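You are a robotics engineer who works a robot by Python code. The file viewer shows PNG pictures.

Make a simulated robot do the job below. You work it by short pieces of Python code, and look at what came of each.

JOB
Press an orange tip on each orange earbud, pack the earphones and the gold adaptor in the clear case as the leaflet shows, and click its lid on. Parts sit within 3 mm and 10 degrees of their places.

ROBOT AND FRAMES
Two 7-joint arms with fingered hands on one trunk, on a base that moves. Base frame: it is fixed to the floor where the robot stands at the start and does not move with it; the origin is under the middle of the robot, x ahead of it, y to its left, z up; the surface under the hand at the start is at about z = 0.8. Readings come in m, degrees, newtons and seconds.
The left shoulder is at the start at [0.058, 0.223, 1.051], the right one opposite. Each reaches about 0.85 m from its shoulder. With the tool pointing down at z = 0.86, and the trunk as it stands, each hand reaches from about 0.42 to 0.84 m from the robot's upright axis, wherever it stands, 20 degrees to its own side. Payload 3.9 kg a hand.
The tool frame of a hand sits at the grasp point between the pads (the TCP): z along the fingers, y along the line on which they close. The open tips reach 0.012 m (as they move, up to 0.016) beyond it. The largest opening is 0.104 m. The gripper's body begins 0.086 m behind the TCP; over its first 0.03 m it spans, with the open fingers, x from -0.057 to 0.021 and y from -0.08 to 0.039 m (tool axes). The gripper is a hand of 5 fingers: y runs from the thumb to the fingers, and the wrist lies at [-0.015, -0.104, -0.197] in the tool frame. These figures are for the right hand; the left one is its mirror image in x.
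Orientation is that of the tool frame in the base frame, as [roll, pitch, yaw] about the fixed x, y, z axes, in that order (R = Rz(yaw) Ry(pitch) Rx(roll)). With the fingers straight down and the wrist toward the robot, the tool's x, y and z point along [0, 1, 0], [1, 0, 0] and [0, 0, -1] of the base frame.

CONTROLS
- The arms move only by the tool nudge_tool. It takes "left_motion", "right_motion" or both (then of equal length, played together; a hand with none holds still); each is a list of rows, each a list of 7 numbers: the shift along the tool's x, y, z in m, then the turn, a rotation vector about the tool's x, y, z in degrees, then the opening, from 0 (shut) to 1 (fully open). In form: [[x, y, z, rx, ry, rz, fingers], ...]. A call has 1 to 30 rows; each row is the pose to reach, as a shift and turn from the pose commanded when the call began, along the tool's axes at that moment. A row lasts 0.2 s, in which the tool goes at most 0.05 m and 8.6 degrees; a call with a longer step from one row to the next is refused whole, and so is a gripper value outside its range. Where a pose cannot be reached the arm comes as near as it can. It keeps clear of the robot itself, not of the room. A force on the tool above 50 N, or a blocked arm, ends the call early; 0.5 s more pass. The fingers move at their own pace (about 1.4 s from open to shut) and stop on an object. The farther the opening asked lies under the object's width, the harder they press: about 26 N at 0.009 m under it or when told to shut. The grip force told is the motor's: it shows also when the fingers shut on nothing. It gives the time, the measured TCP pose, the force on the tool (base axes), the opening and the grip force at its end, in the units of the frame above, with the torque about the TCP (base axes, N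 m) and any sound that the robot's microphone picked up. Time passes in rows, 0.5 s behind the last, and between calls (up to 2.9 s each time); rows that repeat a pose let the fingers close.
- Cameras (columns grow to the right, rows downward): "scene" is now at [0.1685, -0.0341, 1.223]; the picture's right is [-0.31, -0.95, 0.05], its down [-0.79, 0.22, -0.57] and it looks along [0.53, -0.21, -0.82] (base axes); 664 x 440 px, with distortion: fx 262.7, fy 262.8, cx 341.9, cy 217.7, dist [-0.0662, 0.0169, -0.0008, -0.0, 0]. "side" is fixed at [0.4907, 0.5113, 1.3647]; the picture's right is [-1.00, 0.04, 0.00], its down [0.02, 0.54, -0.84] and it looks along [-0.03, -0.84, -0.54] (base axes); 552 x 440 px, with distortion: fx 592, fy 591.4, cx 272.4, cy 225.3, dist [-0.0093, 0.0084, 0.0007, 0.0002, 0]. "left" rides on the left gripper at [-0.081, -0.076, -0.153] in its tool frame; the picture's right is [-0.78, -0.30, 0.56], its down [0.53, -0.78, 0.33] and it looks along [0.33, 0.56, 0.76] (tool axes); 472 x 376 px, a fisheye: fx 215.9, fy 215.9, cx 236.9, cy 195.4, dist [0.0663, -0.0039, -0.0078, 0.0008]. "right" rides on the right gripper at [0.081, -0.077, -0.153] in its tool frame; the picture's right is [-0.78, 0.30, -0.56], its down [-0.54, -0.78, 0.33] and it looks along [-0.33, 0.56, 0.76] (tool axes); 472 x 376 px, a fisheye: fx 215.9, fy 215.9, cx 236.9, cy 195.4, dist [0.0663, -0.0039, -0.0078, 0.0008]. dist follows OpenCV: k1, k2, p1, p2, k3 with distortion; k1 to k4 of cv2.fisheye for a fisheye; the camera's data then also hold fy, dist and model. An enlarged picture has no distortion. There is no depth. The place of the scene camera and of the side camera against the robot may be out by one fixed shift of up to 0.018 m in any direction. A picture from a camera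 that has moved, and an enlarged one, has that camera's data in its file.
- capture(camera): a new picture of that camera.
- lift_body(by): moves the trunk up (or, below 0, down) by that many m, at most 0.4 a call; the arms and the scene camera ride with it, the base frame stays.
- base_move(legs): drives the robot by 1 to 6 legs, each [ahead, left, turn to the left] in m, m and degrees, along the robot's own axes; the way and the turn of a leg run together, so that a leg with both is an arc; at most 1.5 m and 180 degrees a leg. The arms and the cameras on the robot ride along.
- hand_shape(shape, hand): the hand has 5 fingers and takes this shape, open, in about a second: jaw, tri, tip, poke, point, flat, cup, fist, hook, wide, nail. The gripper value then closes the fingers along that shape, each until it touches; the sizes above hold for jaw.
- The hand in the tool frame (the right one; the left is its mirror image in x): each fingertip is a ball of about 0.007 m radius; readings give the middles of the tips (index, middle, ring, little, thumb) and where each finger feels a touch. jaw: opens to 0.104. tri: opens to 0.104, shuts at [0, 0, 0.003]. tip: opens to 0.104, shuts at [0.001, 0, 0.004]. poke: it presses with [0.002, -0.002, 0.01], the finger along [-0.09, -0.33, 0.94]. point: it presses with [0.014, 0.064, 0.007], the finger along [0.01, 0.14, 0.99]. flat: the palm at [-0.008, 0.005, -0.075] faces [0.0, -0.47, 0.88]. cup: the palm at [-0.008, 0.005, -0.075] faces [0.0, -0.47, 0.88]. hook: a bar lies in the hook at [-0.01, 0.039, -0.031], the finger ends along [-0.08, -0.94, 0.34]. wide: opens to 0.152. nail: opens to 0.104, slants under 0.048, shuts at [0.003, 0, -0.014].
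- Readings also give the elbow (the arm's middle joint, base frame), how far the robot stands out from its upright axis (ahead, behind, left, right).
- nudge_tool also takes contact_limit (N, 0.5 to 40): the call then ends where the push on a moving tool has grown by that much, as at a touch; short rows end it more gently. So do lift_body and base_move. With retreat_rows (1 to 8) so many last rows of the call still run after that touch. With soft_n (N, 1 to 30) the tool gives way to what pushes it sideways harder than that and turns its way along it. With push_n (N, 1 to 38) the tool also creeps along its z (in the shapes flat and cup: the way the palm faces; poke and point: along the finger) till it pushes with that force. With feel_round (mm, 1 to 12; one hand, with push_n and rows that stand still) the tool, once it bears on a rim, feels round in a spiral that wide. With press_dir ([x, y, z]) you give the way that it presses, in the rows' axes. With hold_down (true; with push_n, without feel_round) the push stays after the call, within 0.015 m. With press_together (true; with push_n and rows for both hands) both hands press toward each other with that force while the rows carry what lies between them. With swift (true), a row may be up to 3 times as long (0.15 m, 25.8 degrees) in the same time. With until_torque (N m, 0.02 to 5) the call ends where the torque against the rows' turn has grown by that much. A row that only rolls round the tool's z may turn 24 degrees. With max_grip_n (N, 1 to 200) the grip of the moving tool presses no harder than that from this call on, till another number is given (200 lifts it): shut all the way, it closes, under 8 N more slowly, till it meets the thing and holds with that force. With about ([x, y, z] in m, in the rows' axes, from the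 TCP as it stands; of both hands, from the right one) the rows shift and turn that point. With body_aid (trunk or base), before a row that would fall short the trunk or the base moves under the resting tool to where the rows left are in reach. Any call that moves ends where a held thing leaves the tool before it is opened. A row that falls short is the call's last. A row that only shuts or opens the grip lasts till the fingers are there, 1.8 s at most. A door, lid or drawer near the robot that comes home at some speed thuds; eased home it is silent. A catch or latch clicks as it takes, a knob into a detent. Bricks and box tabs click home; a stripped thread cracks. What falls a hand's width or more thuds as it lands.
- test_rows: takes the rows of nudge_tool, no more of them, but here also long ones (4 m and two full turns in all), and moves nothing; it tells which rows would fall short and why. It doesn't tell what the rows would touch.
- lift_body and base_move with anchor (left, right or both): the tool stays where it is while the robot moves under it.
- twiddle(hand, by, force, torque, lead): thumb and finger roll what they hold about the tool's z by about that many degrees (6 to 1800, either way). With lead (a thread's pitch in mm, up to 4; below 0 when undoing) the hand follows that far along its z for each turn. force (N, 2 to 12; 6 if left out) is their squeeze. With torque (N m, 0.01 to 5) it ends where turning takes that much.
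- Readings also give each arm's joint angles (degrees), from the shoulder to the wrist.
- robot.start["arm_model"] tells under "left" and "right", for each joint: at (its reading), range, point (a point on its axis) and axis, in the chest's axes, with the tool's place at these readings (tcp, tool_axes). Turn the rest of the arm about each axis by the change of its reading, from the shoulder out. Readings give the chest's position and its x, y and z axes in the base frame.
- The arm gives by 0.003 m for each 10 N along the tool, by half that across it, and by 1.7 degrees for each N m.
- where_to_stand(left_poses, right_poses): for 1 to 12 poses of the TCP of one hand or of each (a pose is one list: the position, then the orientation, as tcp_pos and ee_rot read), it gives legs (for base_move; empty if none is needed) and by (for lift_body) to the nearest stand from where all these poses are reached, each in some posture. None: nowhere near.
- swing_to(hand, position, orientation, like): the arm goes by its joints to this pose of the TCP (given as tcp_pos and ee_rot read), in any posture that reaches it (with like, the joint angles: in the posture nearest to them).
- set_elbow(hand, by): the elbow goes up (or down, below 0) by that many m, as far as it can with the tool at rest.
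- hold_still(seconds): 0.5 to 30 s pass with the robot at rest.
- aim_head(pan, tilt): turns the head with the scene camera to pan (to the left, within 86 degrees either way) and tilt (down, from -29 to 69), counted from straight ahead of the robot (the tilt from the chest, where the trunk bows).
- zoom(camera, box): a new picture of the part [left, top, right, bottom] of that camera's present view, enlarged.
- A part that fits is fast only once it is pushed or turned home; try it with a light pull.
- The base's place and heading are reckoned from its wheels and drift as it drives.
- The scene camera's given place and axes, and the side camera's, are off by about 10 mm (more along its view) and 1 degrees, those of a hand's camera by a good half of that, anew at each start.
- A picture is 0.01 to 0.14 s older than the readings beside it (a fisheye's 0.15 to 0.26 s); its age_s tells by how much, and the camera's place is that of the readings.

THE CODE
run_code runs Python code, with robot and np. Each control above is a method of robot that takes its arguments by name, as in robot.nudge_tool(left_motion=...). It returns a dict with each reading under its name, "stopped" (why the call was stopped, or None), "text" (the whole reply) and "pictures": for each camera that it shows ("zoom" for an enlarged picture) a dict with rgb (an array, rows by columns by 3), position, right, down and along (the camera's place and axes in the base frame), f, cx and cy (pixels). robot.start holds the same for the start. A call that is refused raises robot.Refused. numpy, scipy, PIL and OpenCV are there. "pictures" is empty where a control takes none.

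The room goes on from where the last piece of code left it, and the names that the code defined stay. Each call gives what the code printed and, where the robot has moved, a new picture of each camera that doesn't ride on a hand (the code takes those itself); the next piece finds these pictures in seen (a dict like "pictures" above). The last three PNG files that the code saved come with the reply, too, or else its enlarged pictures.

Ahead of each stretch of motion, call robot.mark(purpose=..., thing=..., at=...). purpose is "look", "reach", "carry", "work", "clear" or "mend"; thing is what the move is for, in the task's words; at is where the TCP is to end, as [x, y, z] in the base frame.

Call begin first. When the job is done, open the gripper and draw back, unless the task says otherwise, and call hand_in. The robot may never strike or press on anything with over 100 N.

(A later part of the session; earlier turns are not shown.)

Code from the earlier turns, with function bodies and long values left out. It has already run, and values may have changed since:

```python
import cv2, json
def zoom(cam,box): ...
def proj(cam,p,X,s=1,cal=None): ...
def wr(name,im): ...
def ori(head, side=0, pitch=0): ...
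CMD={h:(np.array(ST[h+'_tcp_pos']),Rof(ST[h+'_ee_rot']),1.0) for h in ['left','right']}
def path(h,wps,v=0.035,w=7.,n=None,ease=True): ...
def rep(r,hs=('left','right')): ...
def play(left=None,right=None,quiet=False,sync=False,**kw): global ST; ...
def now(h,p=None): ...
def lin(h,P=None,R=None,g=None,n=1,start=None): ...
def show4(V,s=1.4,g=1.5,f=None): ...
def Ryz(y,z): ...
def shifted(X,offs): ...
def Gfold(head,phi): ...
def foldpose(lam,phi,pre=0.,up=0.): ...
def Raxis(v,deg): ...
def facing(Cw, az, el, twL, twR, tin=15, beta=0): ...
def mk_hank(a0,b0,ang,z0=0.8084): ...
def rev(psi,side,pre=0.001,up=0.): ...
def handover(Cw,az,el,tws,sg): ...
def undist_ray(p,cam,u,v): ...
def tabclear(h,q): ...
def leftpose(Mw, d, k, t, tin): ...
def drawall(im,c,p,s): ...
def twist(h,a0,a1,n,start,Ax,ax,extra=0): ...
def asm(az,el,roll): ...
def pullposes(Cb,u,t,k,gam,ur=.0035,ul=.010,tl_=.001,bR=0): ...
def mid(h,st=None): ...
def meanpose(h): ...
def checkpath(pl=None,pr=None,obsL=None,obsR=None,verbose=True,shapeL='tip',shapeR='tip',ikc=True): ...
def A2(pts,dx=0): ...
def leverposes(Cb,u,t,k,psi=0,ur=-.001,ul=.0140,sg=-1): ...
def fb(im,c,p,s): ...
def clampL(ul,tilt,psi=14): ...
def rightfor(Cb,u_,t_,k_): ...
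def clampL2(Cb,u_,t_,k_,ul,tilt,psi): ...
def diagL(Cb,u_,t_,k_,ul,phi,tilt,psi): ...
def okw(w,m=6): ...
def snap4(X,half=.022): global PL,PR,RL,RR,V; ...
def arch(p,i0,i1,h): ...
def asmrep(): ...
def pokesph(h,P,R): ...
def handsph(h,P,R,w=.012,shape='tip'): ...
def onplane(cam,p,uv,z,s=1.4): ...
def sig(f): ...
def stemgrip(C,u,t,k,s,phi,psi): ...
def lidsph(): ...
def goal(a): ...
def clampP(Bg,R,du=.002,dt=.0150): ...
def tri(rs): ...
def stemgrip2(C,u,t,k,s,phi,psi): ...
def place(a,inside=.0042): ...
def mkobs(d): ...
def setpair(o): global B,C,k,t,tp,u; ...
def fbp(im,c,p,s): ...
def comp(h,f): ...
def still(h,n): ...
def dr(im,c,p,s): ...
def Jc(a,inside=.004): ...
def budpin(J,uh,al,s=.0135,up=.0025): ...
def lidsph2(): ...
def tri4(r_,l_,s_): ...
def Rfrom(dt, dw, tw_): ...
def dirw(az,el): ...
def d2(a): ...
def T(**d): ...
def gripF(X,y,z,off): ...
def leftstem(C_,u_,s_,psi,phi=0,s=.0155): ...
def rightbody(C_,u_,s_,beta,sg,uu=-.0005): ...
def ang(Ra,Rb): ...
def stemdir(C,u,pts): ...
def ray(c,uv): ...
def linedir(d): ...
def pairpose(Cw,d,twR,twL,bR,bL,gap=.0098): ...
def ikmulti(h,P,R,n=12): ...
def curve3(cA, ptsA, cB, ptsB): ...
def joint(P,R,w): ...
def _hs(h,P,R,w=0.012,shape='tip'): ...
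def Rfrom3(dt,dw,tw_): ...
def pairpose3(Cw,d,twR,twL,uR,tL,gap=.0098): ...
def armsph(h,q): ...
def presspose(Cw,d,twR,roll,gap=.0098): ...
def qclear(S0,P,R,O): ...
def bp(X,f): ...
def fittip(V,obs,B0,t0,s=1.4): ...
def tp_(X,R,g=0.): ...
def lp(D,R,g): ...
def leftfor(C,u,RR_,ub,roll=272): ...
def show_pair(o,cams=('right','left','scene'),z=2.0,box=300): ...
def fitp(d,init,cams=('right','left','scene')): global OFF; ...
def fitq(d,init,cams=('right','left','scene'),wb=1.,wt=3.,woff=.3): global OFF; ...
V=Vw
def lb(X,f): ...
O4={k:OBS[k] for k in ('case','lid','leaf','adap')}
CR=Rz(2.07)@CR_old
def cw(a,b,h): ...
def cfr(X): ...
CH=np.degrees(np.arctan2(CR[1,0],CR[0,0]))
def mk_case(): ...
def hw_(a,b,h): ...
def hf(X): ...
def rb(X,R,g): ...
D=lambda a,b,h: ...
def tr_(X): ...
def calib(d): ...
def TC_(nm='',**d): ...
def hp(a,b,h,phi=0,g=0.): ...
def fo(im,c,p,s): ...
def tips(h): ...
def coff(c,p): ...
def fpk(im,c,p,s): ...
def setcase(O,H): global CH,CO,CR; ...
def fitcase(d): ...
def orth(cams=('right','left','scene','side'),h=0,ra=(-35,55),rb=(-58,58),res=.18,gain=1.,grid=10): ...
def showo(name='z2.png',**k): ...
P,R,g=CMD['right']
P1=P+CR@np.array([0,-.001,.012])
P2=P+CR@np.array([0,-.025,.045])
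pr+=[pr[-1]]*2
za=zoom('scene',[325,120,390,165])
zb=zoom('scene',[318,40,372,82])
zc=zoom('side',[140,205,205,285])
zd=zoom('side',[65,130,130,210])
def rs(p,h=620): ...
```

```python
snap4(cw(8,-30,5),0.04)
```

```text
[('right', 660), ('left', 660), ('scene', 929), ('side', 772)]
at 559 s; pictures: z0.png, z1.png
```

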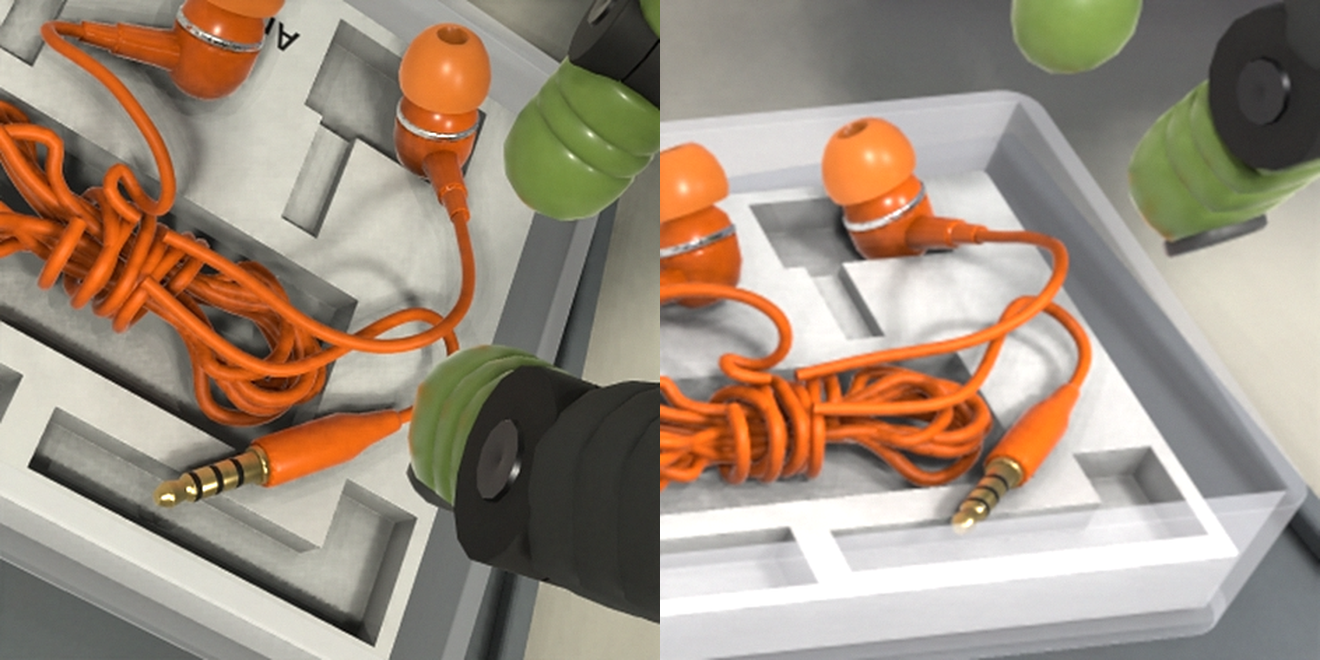

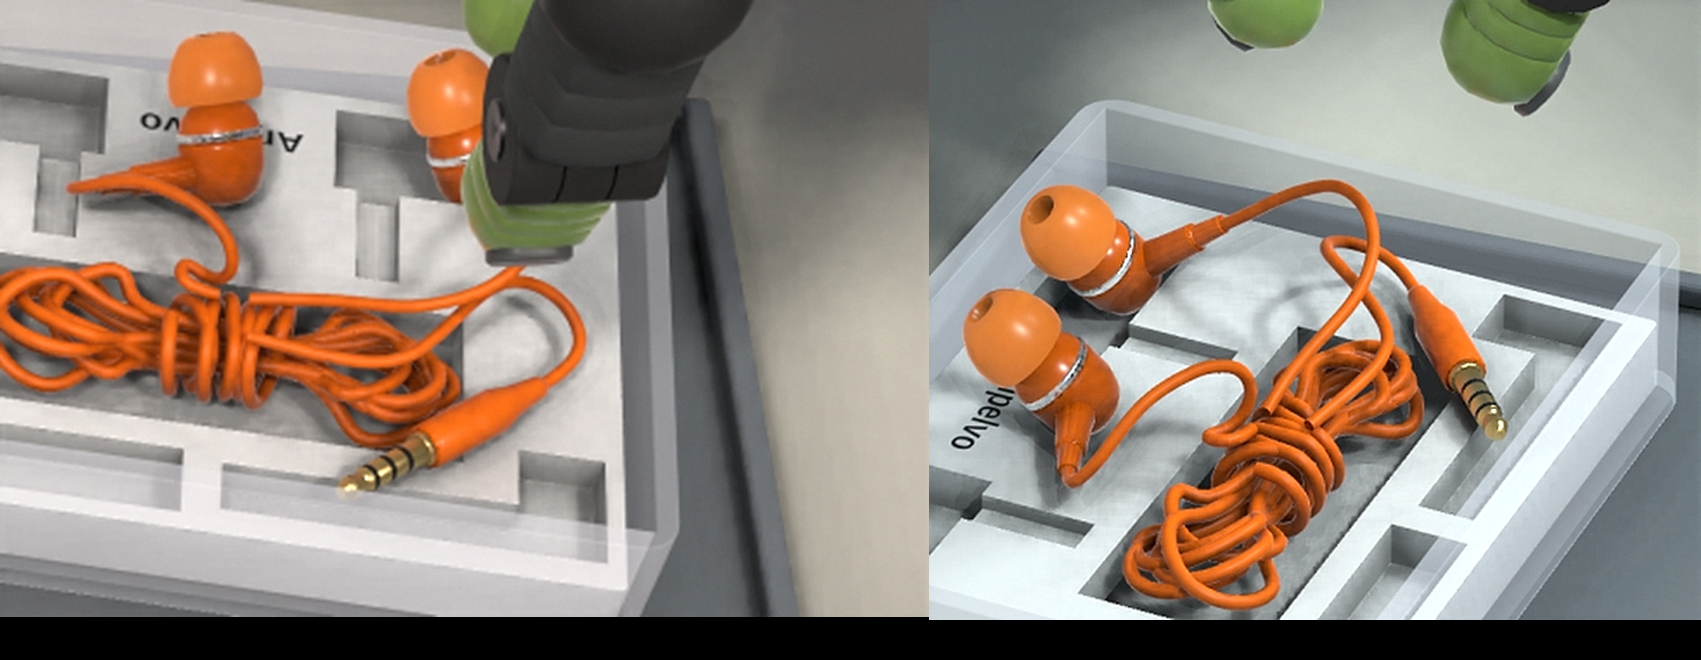

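```python
calib({'scene':[((-18.6,-2,0),(222,464)),((-9.3,-39.5,0),(521,451)),((-9.3,-50.4,0),(605,462)),((47.1,-15.5,0),(336,111)),((33,-15.5,0),(336,186)),((-18.6,-39.5,0),(519,503))],
 'right':[((-18.6,-2,0),(54,408)),((-25.8,-2,0),(27,467)),((-9.3,-39.5,0),(346,480)),((-9.3,-50.4,0),(416,519)),((47.1,-15.5,0),(342,18)),((33,-15.5,0),(305,101)),((12.3,-32.4,0),(358,303))],
 'left':[((-18.6,-2,0),(832,531)),((-9.3,-39.5,0),(1075,455)),((-9.3,-50.4,0),(1152,446)),((47.1,-15.5,0),(751,205)),((33,-15.5,0),(783,268))],
 'side':[((-9.3,-50.4,0),(1506,295)),((-25.8,-50.4,0),(1622,322)),((-18.6,-2,0),(1421,506)),((-25.8,-2,0),(1474,520)),((12.3,-32.4,0),(1299,327))]})
TC_('plug tip',right=(157,498),left=(955,529),scene=(341,490),side=(1501,437))
TC_('plug collar',right=(262,466),left=(1006,470),scene=(424,447),side=(1467,372))
TC_('plug rear',right=(411,414),left=(1073,385),scene=(549,382),side=(1414,290))
TC_('plug cord root',right=(145,283),left=(815,408),scene=(249,337),side=(1309,425))
TC_('plug cord apex',right=(420,314),left=(1030,302),scene=(520,281),side=(1335,243))
TC_('L cord root',right=(168,236),left=(798,374),scene=(251,299),side=(1264,412))
TC_('L tip hole',right=(451,36),left=(853,128),scene=(445,55),side=(1041,208))
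TC_('L stem end',right=(459,216),left=(984,235),side=(1225,223))
TC_('L ring',right=(437,118),left=(884,197),side=(1104,256))
TC_('L cord bend',right=(463,300),left=(1062,262),side=(1355,195))
TC_('R tip hole',scene=(215,32),side=(981,305))
TC_('R stem end',right=(62,32),scene=(90,186),side=(1070,470))
TC_('R ring',right=(222,22),scene=(221,135),side=(1050,372))
```

```text
scene offset mm [-0.9 -0.2] spread 0.4
right offset mm [ 1.7 -0.4] spread 0.4
left offset mm [0.2 0.3] spread 0.4
side offset mm [0.2 0.1] spread 0.2
plug tip [-23.1 -16.2   2.9] [-0.3 -0.3  0.5 -0.  -0.1  0.3 -0.3 -0. ]
plug collar [-14.1 -26.6   3.5] [-0.3 -0.3  0.3 -0.1  0.1 -0.1  0.   0.2]
plug rear [  1.  -43.1   2.6] [-0.7 -0.   0.2  0.2  0.4 -0.2 -0.3 -0.2]
plug cord root [-2.6 -3.5  6.7] [-0.  -0.1  0.1  0.   0.  -0.1  0.1  0.1]
plug cord apex [  9.4 -36.7  11.1] [ 0.2  0.6 -0.1 -0.1 -0.2 -0.1 -0.3  0.1]
L cord root [ 3.8 -3.6  6.9] [-0.1 -0.1  0.1  0.1  0.1 -0.1  0.   0. ]
L tip hole [ 46.6 -26.5  12.6] [ 0.4 -0.   0.3  0.1 -0.5  0.1 -0.2  0. ]
L stem end [ 25.4 -37.9   9.4] [ 0.1  0.2 -0.2 -0.  -0.  -0.1]
L ring [ 39.9 -31.5   4.6] [-0.2 -0.7  0.3  0.7  0.  -0.5]
L cord bend [  8.3 -37.3  19. ] [-0.7  1.9  0.1 -0.4 -1.6 -0.4]
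R tip hole [39.3  4.5 18.3] [ 0. -0.  0.  0.]
R stem end [20.  18.3  6.8] [ 0.5 -0.  -0.3 -0.2  0.3  0.3]
R ring [31.5  1.5  8.2] [ 0.1  0.5 -0.1 -0.4 -0.1  0.2]
at 559 s; pictures: none, as the robot has not moved
```

```python
def caseobs():
    S=[]
    for a0,b0,a1,b1 in ((-30.9,-54.4,-30.9,54.4),(51.3,-54.4,51.3,54.4),(-30.9,-54.4,51.3,-54.4),(-30.9,54.4,51.3,54.4)):
        for t in np.linspace(0,1,56):
            for h in (10.6,6.6): S.append(np.r_[cw(a0+(a1-a0)*t,b0+(b1-b0)*t,h),.0016])
    return np.array(S)
O4['case']=caseobs()
def sph(L): return np.array([np.r_[cw(*p[:3]),p[3]*1e-3] for p in L])
BL=sph([(38.7,-32.4,3.2,6),(44.3,-28.2,9.8,6.3),(31,-35.7,5.7,2.3),(25.4,-37.9,9.4,1.8)])
BR=sph([(30.3,1,6.7,6),(36.6,3.5,14.8,6.3),(24.5,9.5,6,2.3),(20,18.3,6.8,1.8)])
robot.mark(purpose='reach',thing='plug',at=cw(-6.6,-36.4,20).tolist())
ST=robot.hand_shape(shape='poke',hand='right');P,R,g=CMD['right'];CMD['right']=(P,R,1.);rep(ST,['right']);print(ST['right_fingertips'])
PB=np.array(ST['right_fingertips'][0])
def pk(a,b,h,az=0,pitch=0,side=0):
    R=ori(CH+az,side,pitch);return (cw(a,b,h)-R@PB,R,1.)
pr=path('right',[pk(-5,-35,30,24),pk(-6.6,-36.4,17.5,30)],v=.012,w=6);pr+=[pr[-1]]*2
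checkpath(None,pr,None,dict(O4,bl=BL,br=BR),shapeR='poke')
```

```text
right [ 0.4651 -0.2982  0.8773] [179.9   0.2  64. ] dev mm [-2.5  1.1 -0. ] deg 0.2 F [0.3, 0.2, 0.6] w 0.0 g 0.0
    q [ 115   68 -102  129   59  -87   88] idx [0.0018, 0.0023, 0.003] th [0.0129, 0.0006, -0.0351]
[[0.0018, 0.0023, 0.003], [-0.0094, -0.0045, -0.0412], [-0.0249, -0.0066, -0.0532], [-0.0374, -0.0091, -0.057], [0.0129, 0.0006, -0.0351]]
8 rows {'r-case': (10.1, 5), 'r-lid': (137.9, 5), 'r-leaf': (77.5, 5), 'r-adap': (203.9, 0), 'r-bl': (25.7, 5), 'r-br': (39.4, 5), 'r-low': (22.3, 5), 'r-ikerr': (-0.0, 7), 'r-margin': (14.9, 2), 'r-tab': (179.0, 7), 'hands': (143.1, 0)} {'left': [82, 33, -73, 126, 52, -65, 90], 'right': [85, 80, -76, 128, 60, -65, 49]}
at 561 s; pictures: scene, side
```

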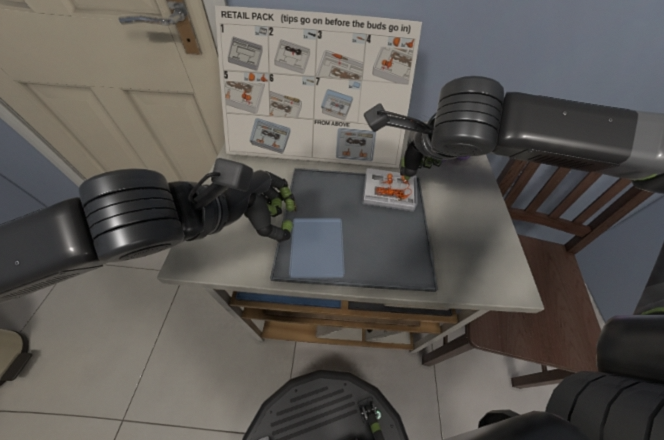

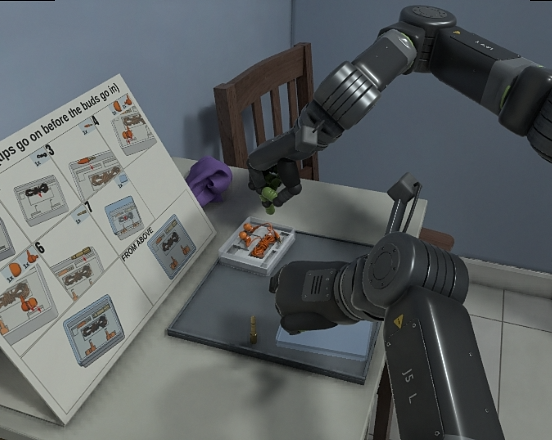

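```python
r=play(right=pr,contact_limit=3)
def ball(h='right'):
    P,R=now(h);return cfr(P+R@np.array(ST[h+'_fingertips'][0]))
print(ball())
def fball(im,c,p,s):
    X=cw(*ball());uv=proj(c,p,X,s)[0]+coff(c,p)*s/1.4;rr=p['f']*s*.007/np.linalg.norm(X-p['position'])
    cv2.circle(im,tuple(uv.round().astype(int)),int(rr),(255,0,255),1,cv2.LINE_AA);fpk(im,c,p,s)
snap4(cw(-8,-30,8),0.035);show4(V,f=fball)
```

```text
right [ 0.4554 -0.3101  0.8411] [-180.    -0.2   94. ] dev mm [-0.4 -0.1  0.4] deg 0.2 F [-0.5, -0.4, 0.7] w 0.0 g 0.1
    q [ 113   80 -105  128   62  -61   52] idx [0.0026, -0.0021, 0.0028] th [0.0054, -0.0031, -0.0416]
  > left_mean force: [0.14, -0.14, 0.36]
  > right_mean force: [0.09, -0.17, -0.26]
  > right joints allow a turn about the tool's z of: [120.0, -210.0]
[-11.8 -38.8  18.8]
[('right', 660), ('left', 660), ('scene', 929), ('side', 772)]
[('right', 660), ('left', 660), ('scene', 929), ('side', 772)]
at 563 s; pictures: scene, side, z0.png, z1.png
```

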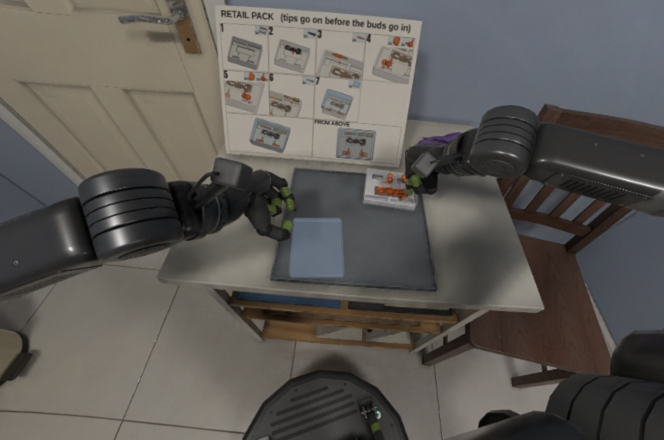

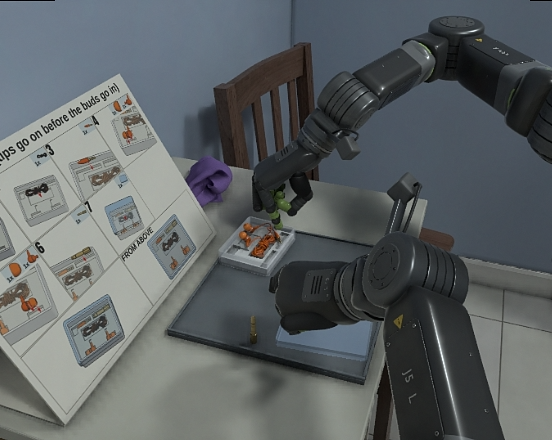

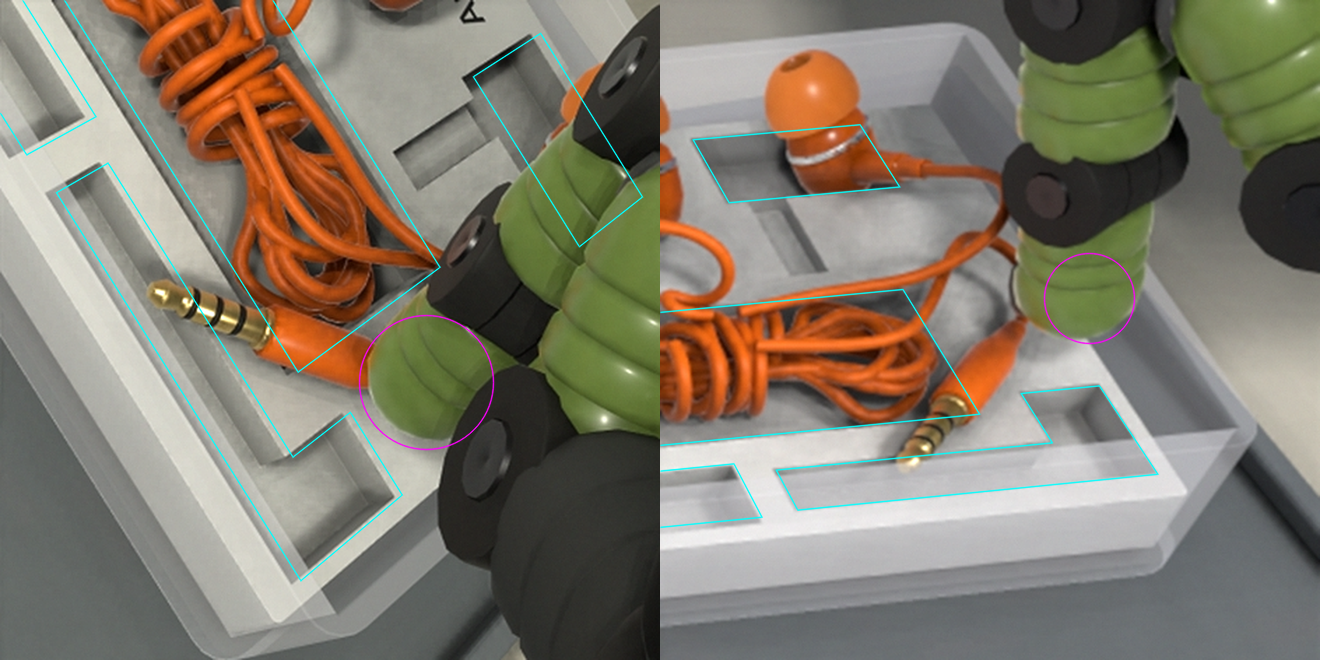

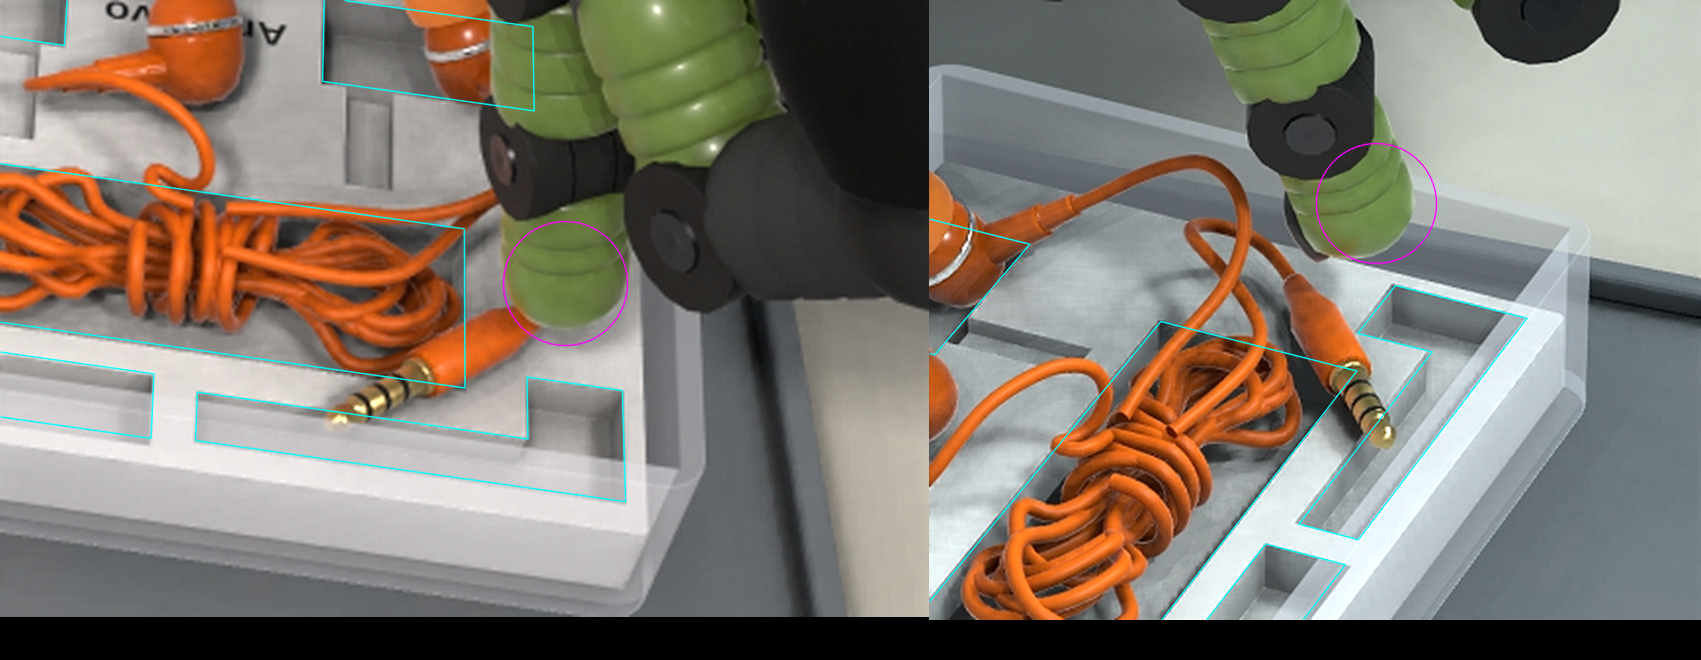

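```python
calib({'right':[((-18.6,-2,0),(103,166)),((-25.8,-2,0),(52,194)),((-9.3,-39.5,0),(341,420)),((-9.3,-50.4,0),(394,497)),((47.1,-15.5,0),(531,34)),((33,-15.5,0),(463,78)),((-25.8,-50.4,0),(295,577))]})
Xb=TC_('ball',right=(430,378),left=(1081,278),scene=(567,266),side=(1357,203))
Xn=TC_('nail +x corner',left=(1018,312),side=(1326,260))
TC_('plug tip',right=(148,289),left=(900,469),scene=(329,422),side=(1388,446))
TC_('plug collar',right=(268,331),left=(952,403),scene=(420,375),side=(1352,372))
P,R=now('right');print('ball in tool',(Xb-P)@R*1e3,'nail',(Xn-P)@R*1e3, 'cmd dev',(P-CMD['right'][0])@CR*1e3)
snap4(cw(-8,-37,16),0.016)
```

```text
right offset mm [ 0.9 -0.2] spread 0.7
ball [ -9.2 -39.   18.7] [ 0.6 -0.5  0.1  1.  -0.1  0.  -0.1 -0.6]
nail +x corner [ -7.8 -33.7  13.4] [-0.1  0.2 -0.1 -0.2]
plug tip [-23.2 -16.    2.8] [ 0.2 -0.1  0.4 -0.  -0.4  0.2 -0.1  0.1]
plug collar [-14.1 -26.5   3.8] [-0.  -0.3  0.4  0.5  0.1 -0.5 -0.2  0.1]
ball in tool [1.1376 0.0362 2.8547] nail [5.0789 3.9499 8.2021] cmd dev [-0.9696 -0.9186  1.0693]
[('right', 660), ('left', 660), ('scene', 929), ('side', 772)]
at 563 s; pictures: z0.png, z1.png
```

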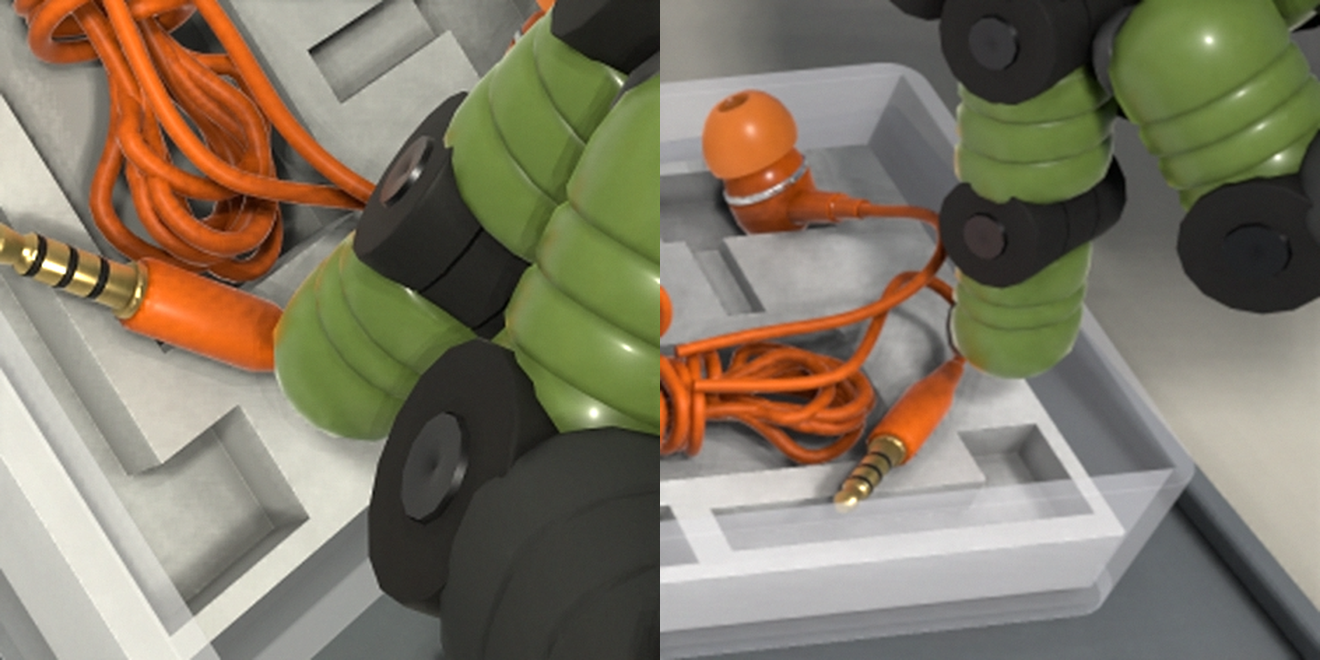

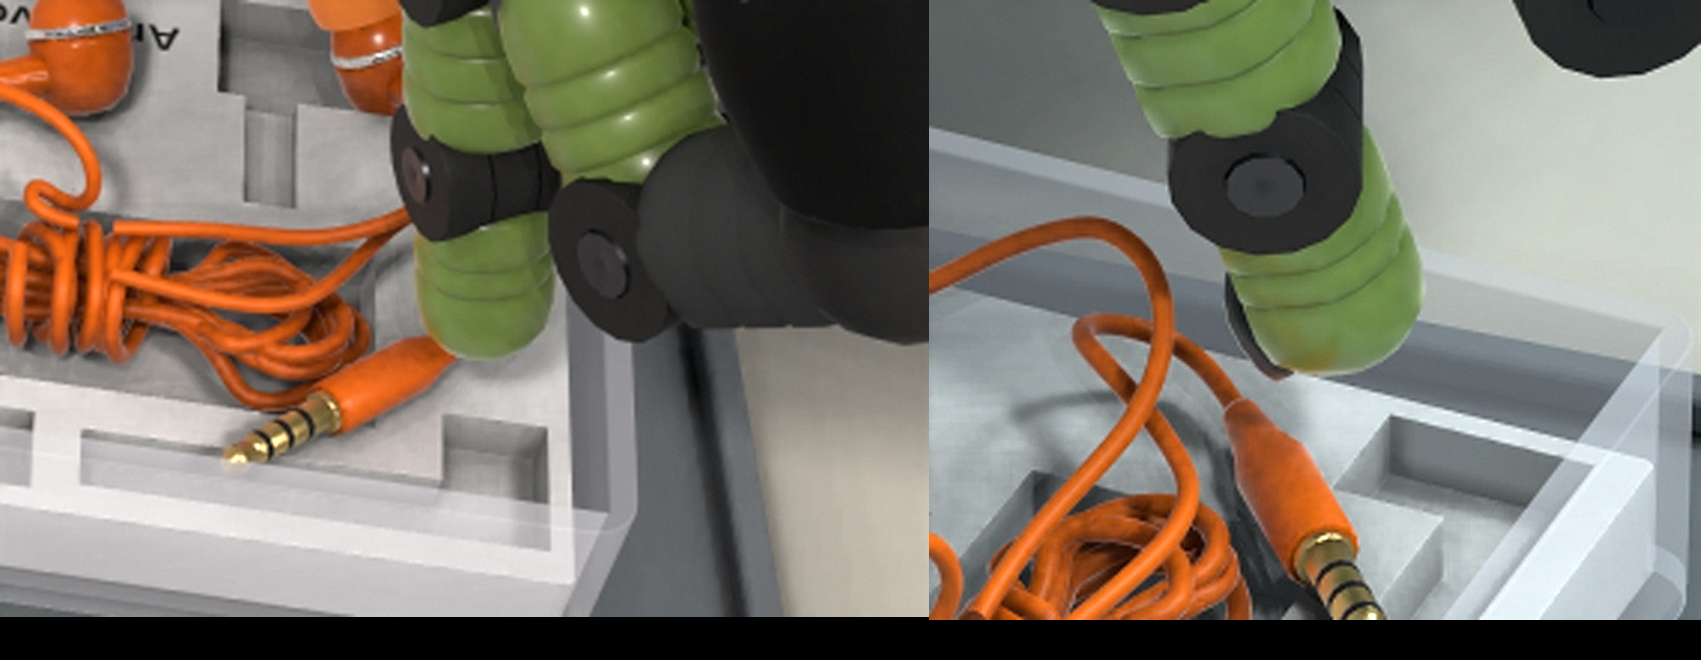

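```python
PB=np.array([.0012,0,.0029])
def ball(h='right'):
    P,R=now(h);return cfr(P+R@PB)
pr=lin('right',*pk(2.8,-33.4,18.5,28)[:2],1.,3);pr+=lin('right',*pk(2.8,-33.4,9.3,28)[:2],1.,5,start=pr[-1]);pr+=[pr[-1]]*2
checkpath(None,pr,None,dict(O4,bl=BL,br=BR),shapeR='poke')
robot.mark(purpose='reach',thing='plug',at=pr[-1][0].tolist())
r=play(right=pr,contact_limit=1.8)
print(ball())
snap4(cw(-5,-30,8),0.035)
```

```text
10 rows {'r-case': (11.6, 0), 'r-lid': (138.8, 0), 'r-leaf': (63.8, 7), 'r-adap': (210.0, 7), 'r-bl': (13.8, 7), 'r-br': (26.2, 7), 'r-low': (14.0, 7), 'r-ikerr': (-0.0, 9), 'r-margin': (16.8, 0), 'r-tab': (170.0, 8), 'hands': (168.3, 7)} {'left': [82, 33, -73, 126, 52, -65, 90], 'right': [82, 78, -74, 126, 58, -66, 51]}
right [ 0.4678 -0.3106  0.8336] [179.7  -0.2  92.1] dev mm [0.1 0.  1.2] deg 0.4 F [-0.6, 0.0, 1.5] w 0.0 g 0.0
    q [ 111   78 -105  126   59  -61   55] idx [0.0022, -0.0004, 0.0028] th [0.0054, -0.0031, -0.0416]
  > left_mean force: [0.47, -0.28, -0.12]
  > right_mean force: [-0.29, -0.46, 0.57]
  > right_touch: [[0.0061, 0.0015, 0.0073], -, -, -, -]
  > right joints allow a turn about the tool's z of: [120.0, -210.0]
[  3.5 -33.4  10.7]
[('right', 660), ('left', 660), ('scene', 929), ('side', 772)]
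at 566 s; pictures: scene, side, z0.png, z1.png
```

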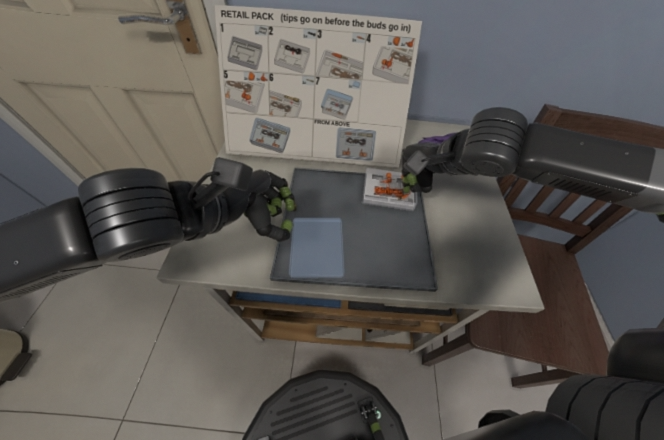

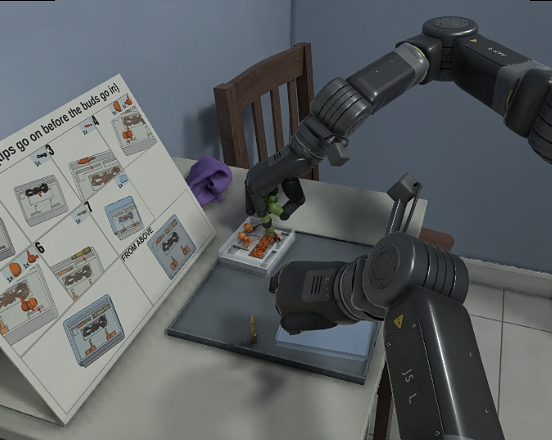

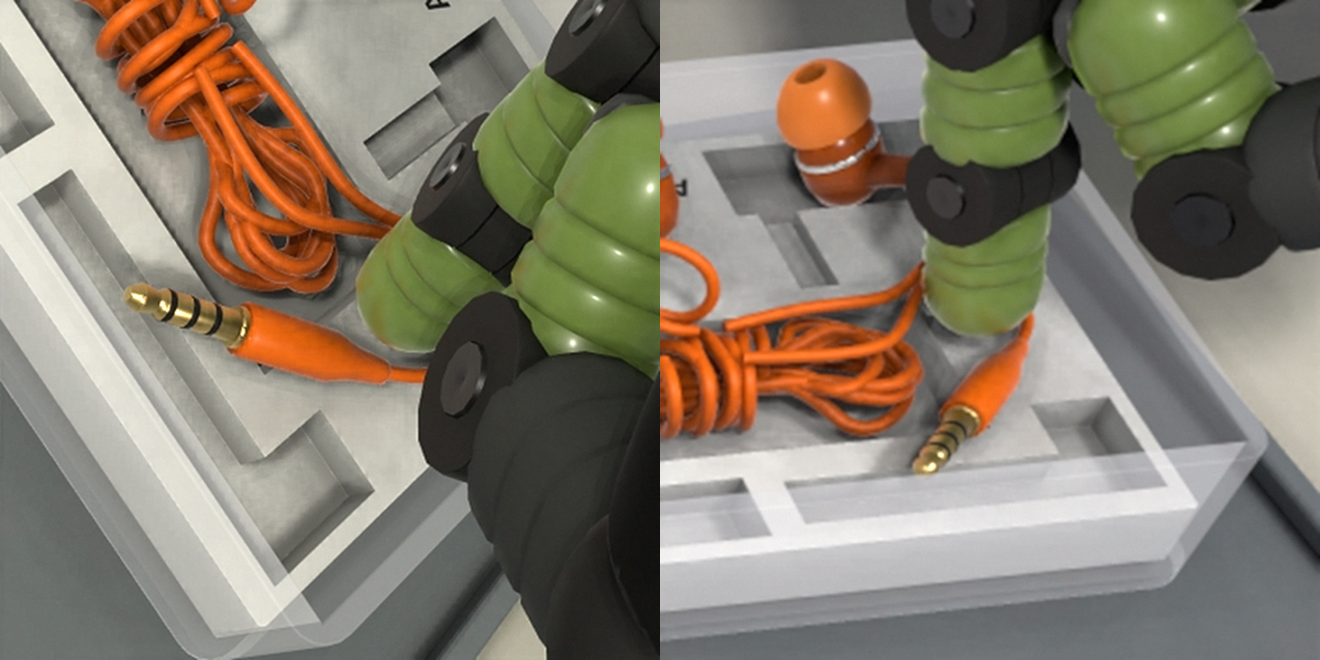

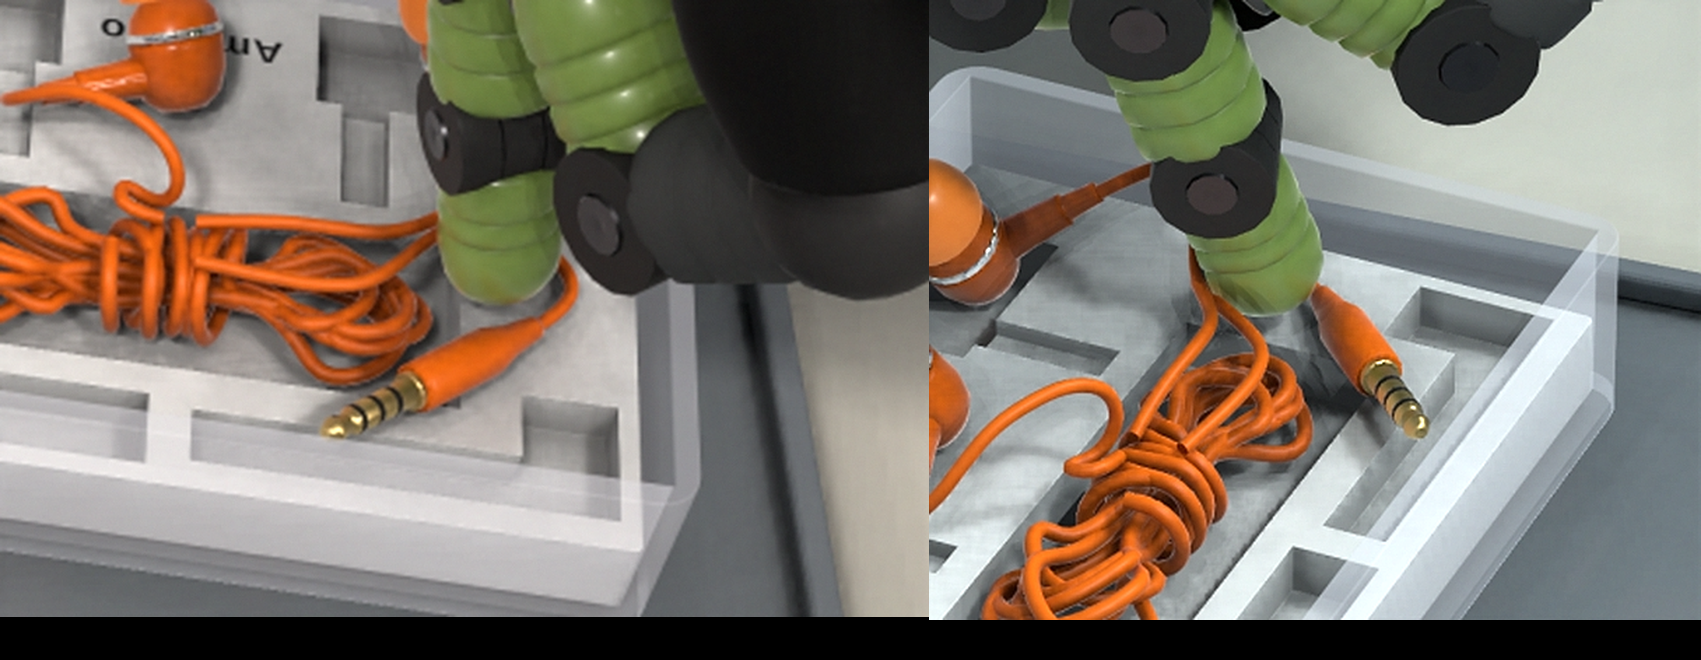

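```python
TC_('ball',right=(420,290),left=(983,277),scene=(498,245),side=(1265,257))
pr=path('right',[pk(-3,-34.2,8.8,28),pk(-10,-33.3,8.6,28),pk(-16,-31.2,8.6,28)],v=.002,n=11);pr+=[pr[-1]]*2
checkpath(None,pr,None,dict(O4,bl=BL,br=BR),shapeR='poke')
robot.mark(purpose='work',thing='plug, pushed onto its slot',at=pr[-1][0].tolist())
r=play(right=pr,contact_limit=2.5)
print(ball())
snap4(cw(-8,-25,5),0.04)
```

```text
ball [  3.4 -33.2  11.3] [-0.3  0.8  0.   0.5 -0.4 -0.8 -0.3 -0.4]
13 rows {'r-case': (5.7, 10), 'r-lid': (126.9, 10), 'r-leaf': (65.1, 0), 'r-adap': (208.0, 10), 'r-bl': (15.1, 0), 'r-br': (27.1, 0), 'r-low': (13.3, 5), 'r-ikerr': (-0.0, 12), 'r-margin': (14.4, 10), 'r-tab': (170.0, 9), 'hands': (163.9, 10)} {'left': [82, 33, -73, 126, 52, -65, 90], 'right': [81, 78, -73, 130, 57, -67, 54]}
right [ 0.451  -0.3005  0.8334] [179.7  -0.2  92.1] dev mm [-0.8 -0.1  1.7] deg 0.4 F [-0.5, 0.0, 0.9] w 0.0 g 0.0
    q [ 110   79 -105  130   57  -62   58] idx [0.0032, -0.0003, 0.0034] th [0.0054, -0.0031, -0.0416]
  > left_mean force: [0.0, -0.27, 0.43]
  > right_mean force: [0.09, -0.53, -0.02]
  > right joints allow a turn about the tool's z of: [110.0, -220.0]
[-17.1 -31.3   9.2]
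[('right', 660), ('left', 660), ('scene', 929), ('side', 772)]
at 569 s; pictures: scene, side, z0.png, z1.png
```

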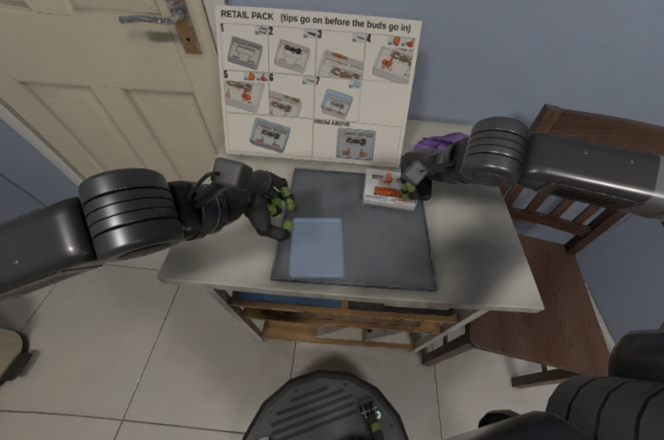

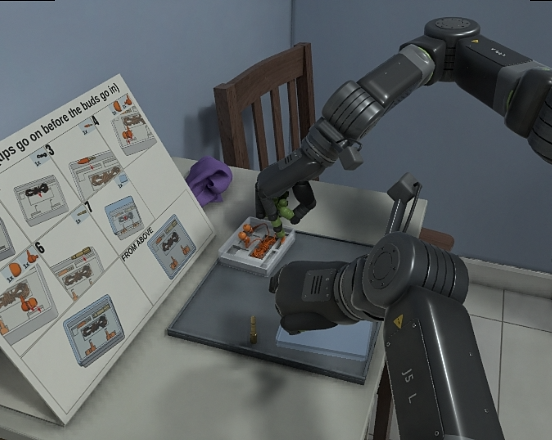

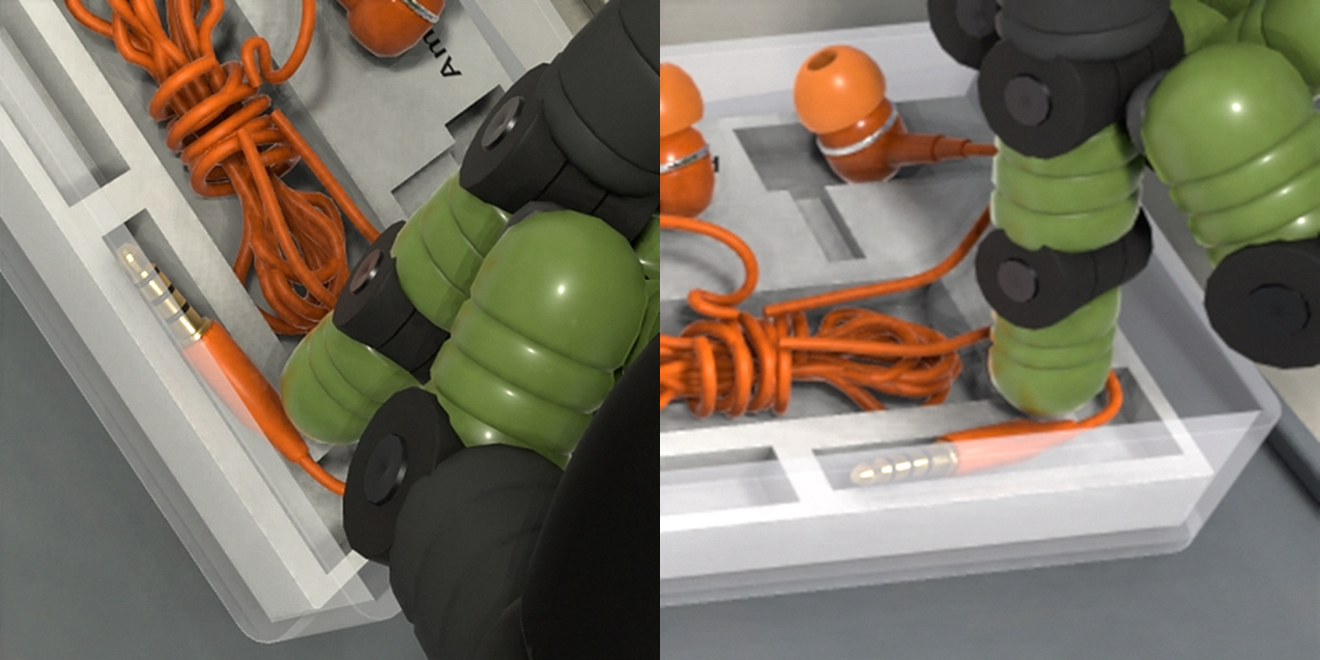

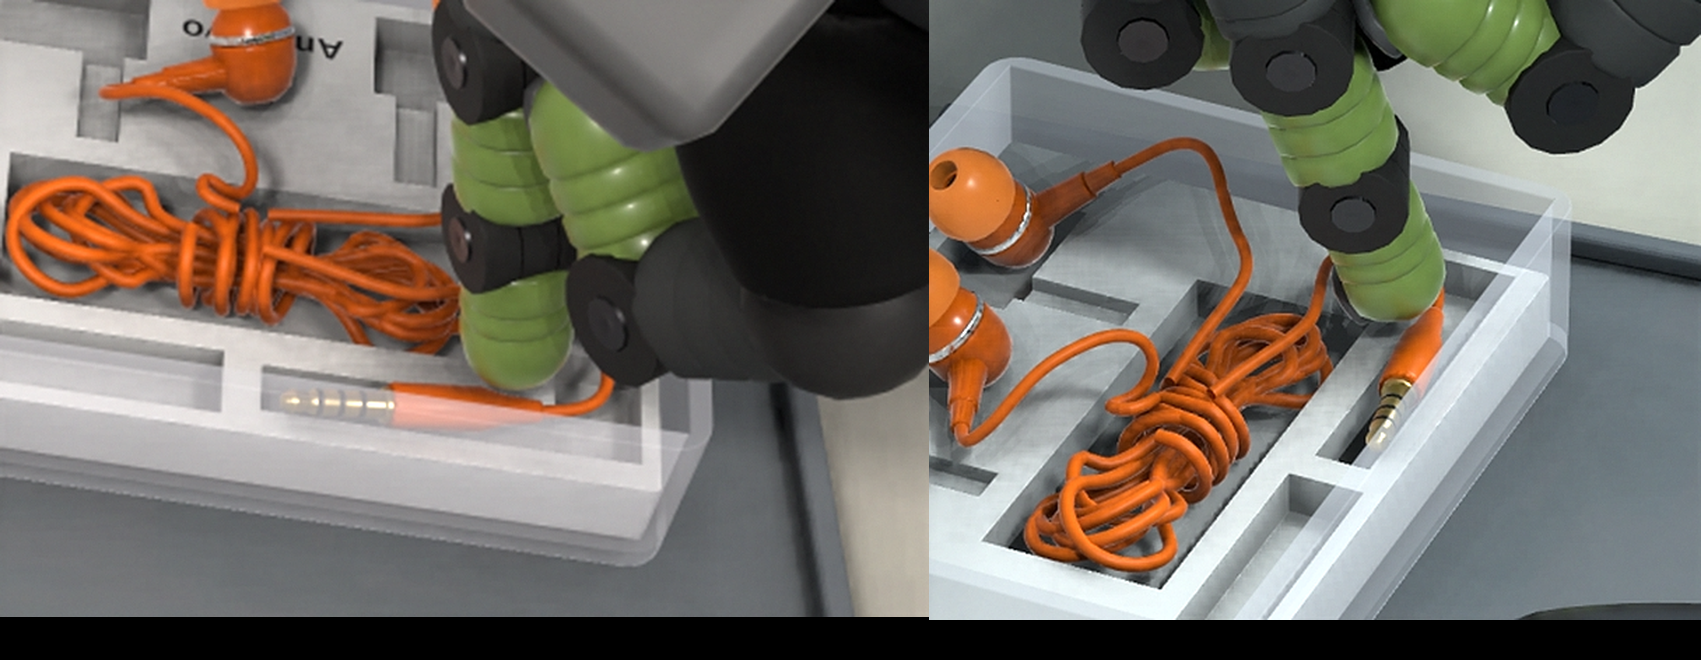

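```python
calib({'right':[((-18.6,-2,0),(143,208)),((-25.8,-2,0),(102,235)),((-16.8,3,0),(133,170)),((-26.4,3,0),(75,203))],
'left':[((-18.6,-2,0),(814,451)),((-16.8,3,0),(778,446)),((47.1,-15.5,0),(733,129)),((33,-15.5,0),(765,191))],
'scene':[((-18.6,-2,0),(262,365)),((-16.8,3,0),(222,351)),((47.1,-15.5,0),(376,18)),((33,-15.5,0),(376,93)),((12.3,32.4,0),(10,153))],
'side':[((-18.6,-2,0),(1316,455)),((-16.8,3,0),(1290,474)),((12.3,-32.4,0),(1199,280)),((12.3,32.4,0),(985,541)),((-12.3,32.4,0),(1160,590))]})
TC_('plug tip',right=(121,244),left=(851,475),scene=(277,401),side=(1373,451))
TC_('plug collar',right=(196,332),left=(950,456),scene=(393,404),side=(1397,385))
TC_('plug rear',right=(304,461),left=(1076,424),scene=(543,409),side=(1437,310))
TC_('ball',right=(335,390),left=(1050,357),scene=(516,333),side=(1390,266))
snap4(cw(-15,-25,3),0.03);showo(h=0,ra=(-35,15),rb=(-58,8),res=.11)
```

```text
right offset mm [-0.8 -1.5] spread 0.3
left offset mm [-0.5  0.7] spread 0.7
scene offset mm [-1.8 -0.1] spread 0.3
side offset mm [0.  0.7] spread 0.3
plug tip [-25.3  -3.8   1.7] [-0.1 -0.1  0.1  0.2  0.1 -0.1 -0.1 -0.1]
plug collar [-23.2 -18.1   1.7] [ 0.5  0.2 -0.1 -0.3 -0.3 -0.1  0.5  0.4]
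plug rear [-19.7 -38.    0.8] [ 0.1 -0.6  0.2  0.4  0.2  0.  -0.1 -0. ]
ball [-15.7 -32.2   9.7] [ 0.8 -0.9  0.3  0.6  0.1  0.   0.2  0.4]
[('right', 660), ('left', 660), ('scene', 929), ('side', 772)]
at 569 s; pictures: z0.png, z1.png, z2.png
```

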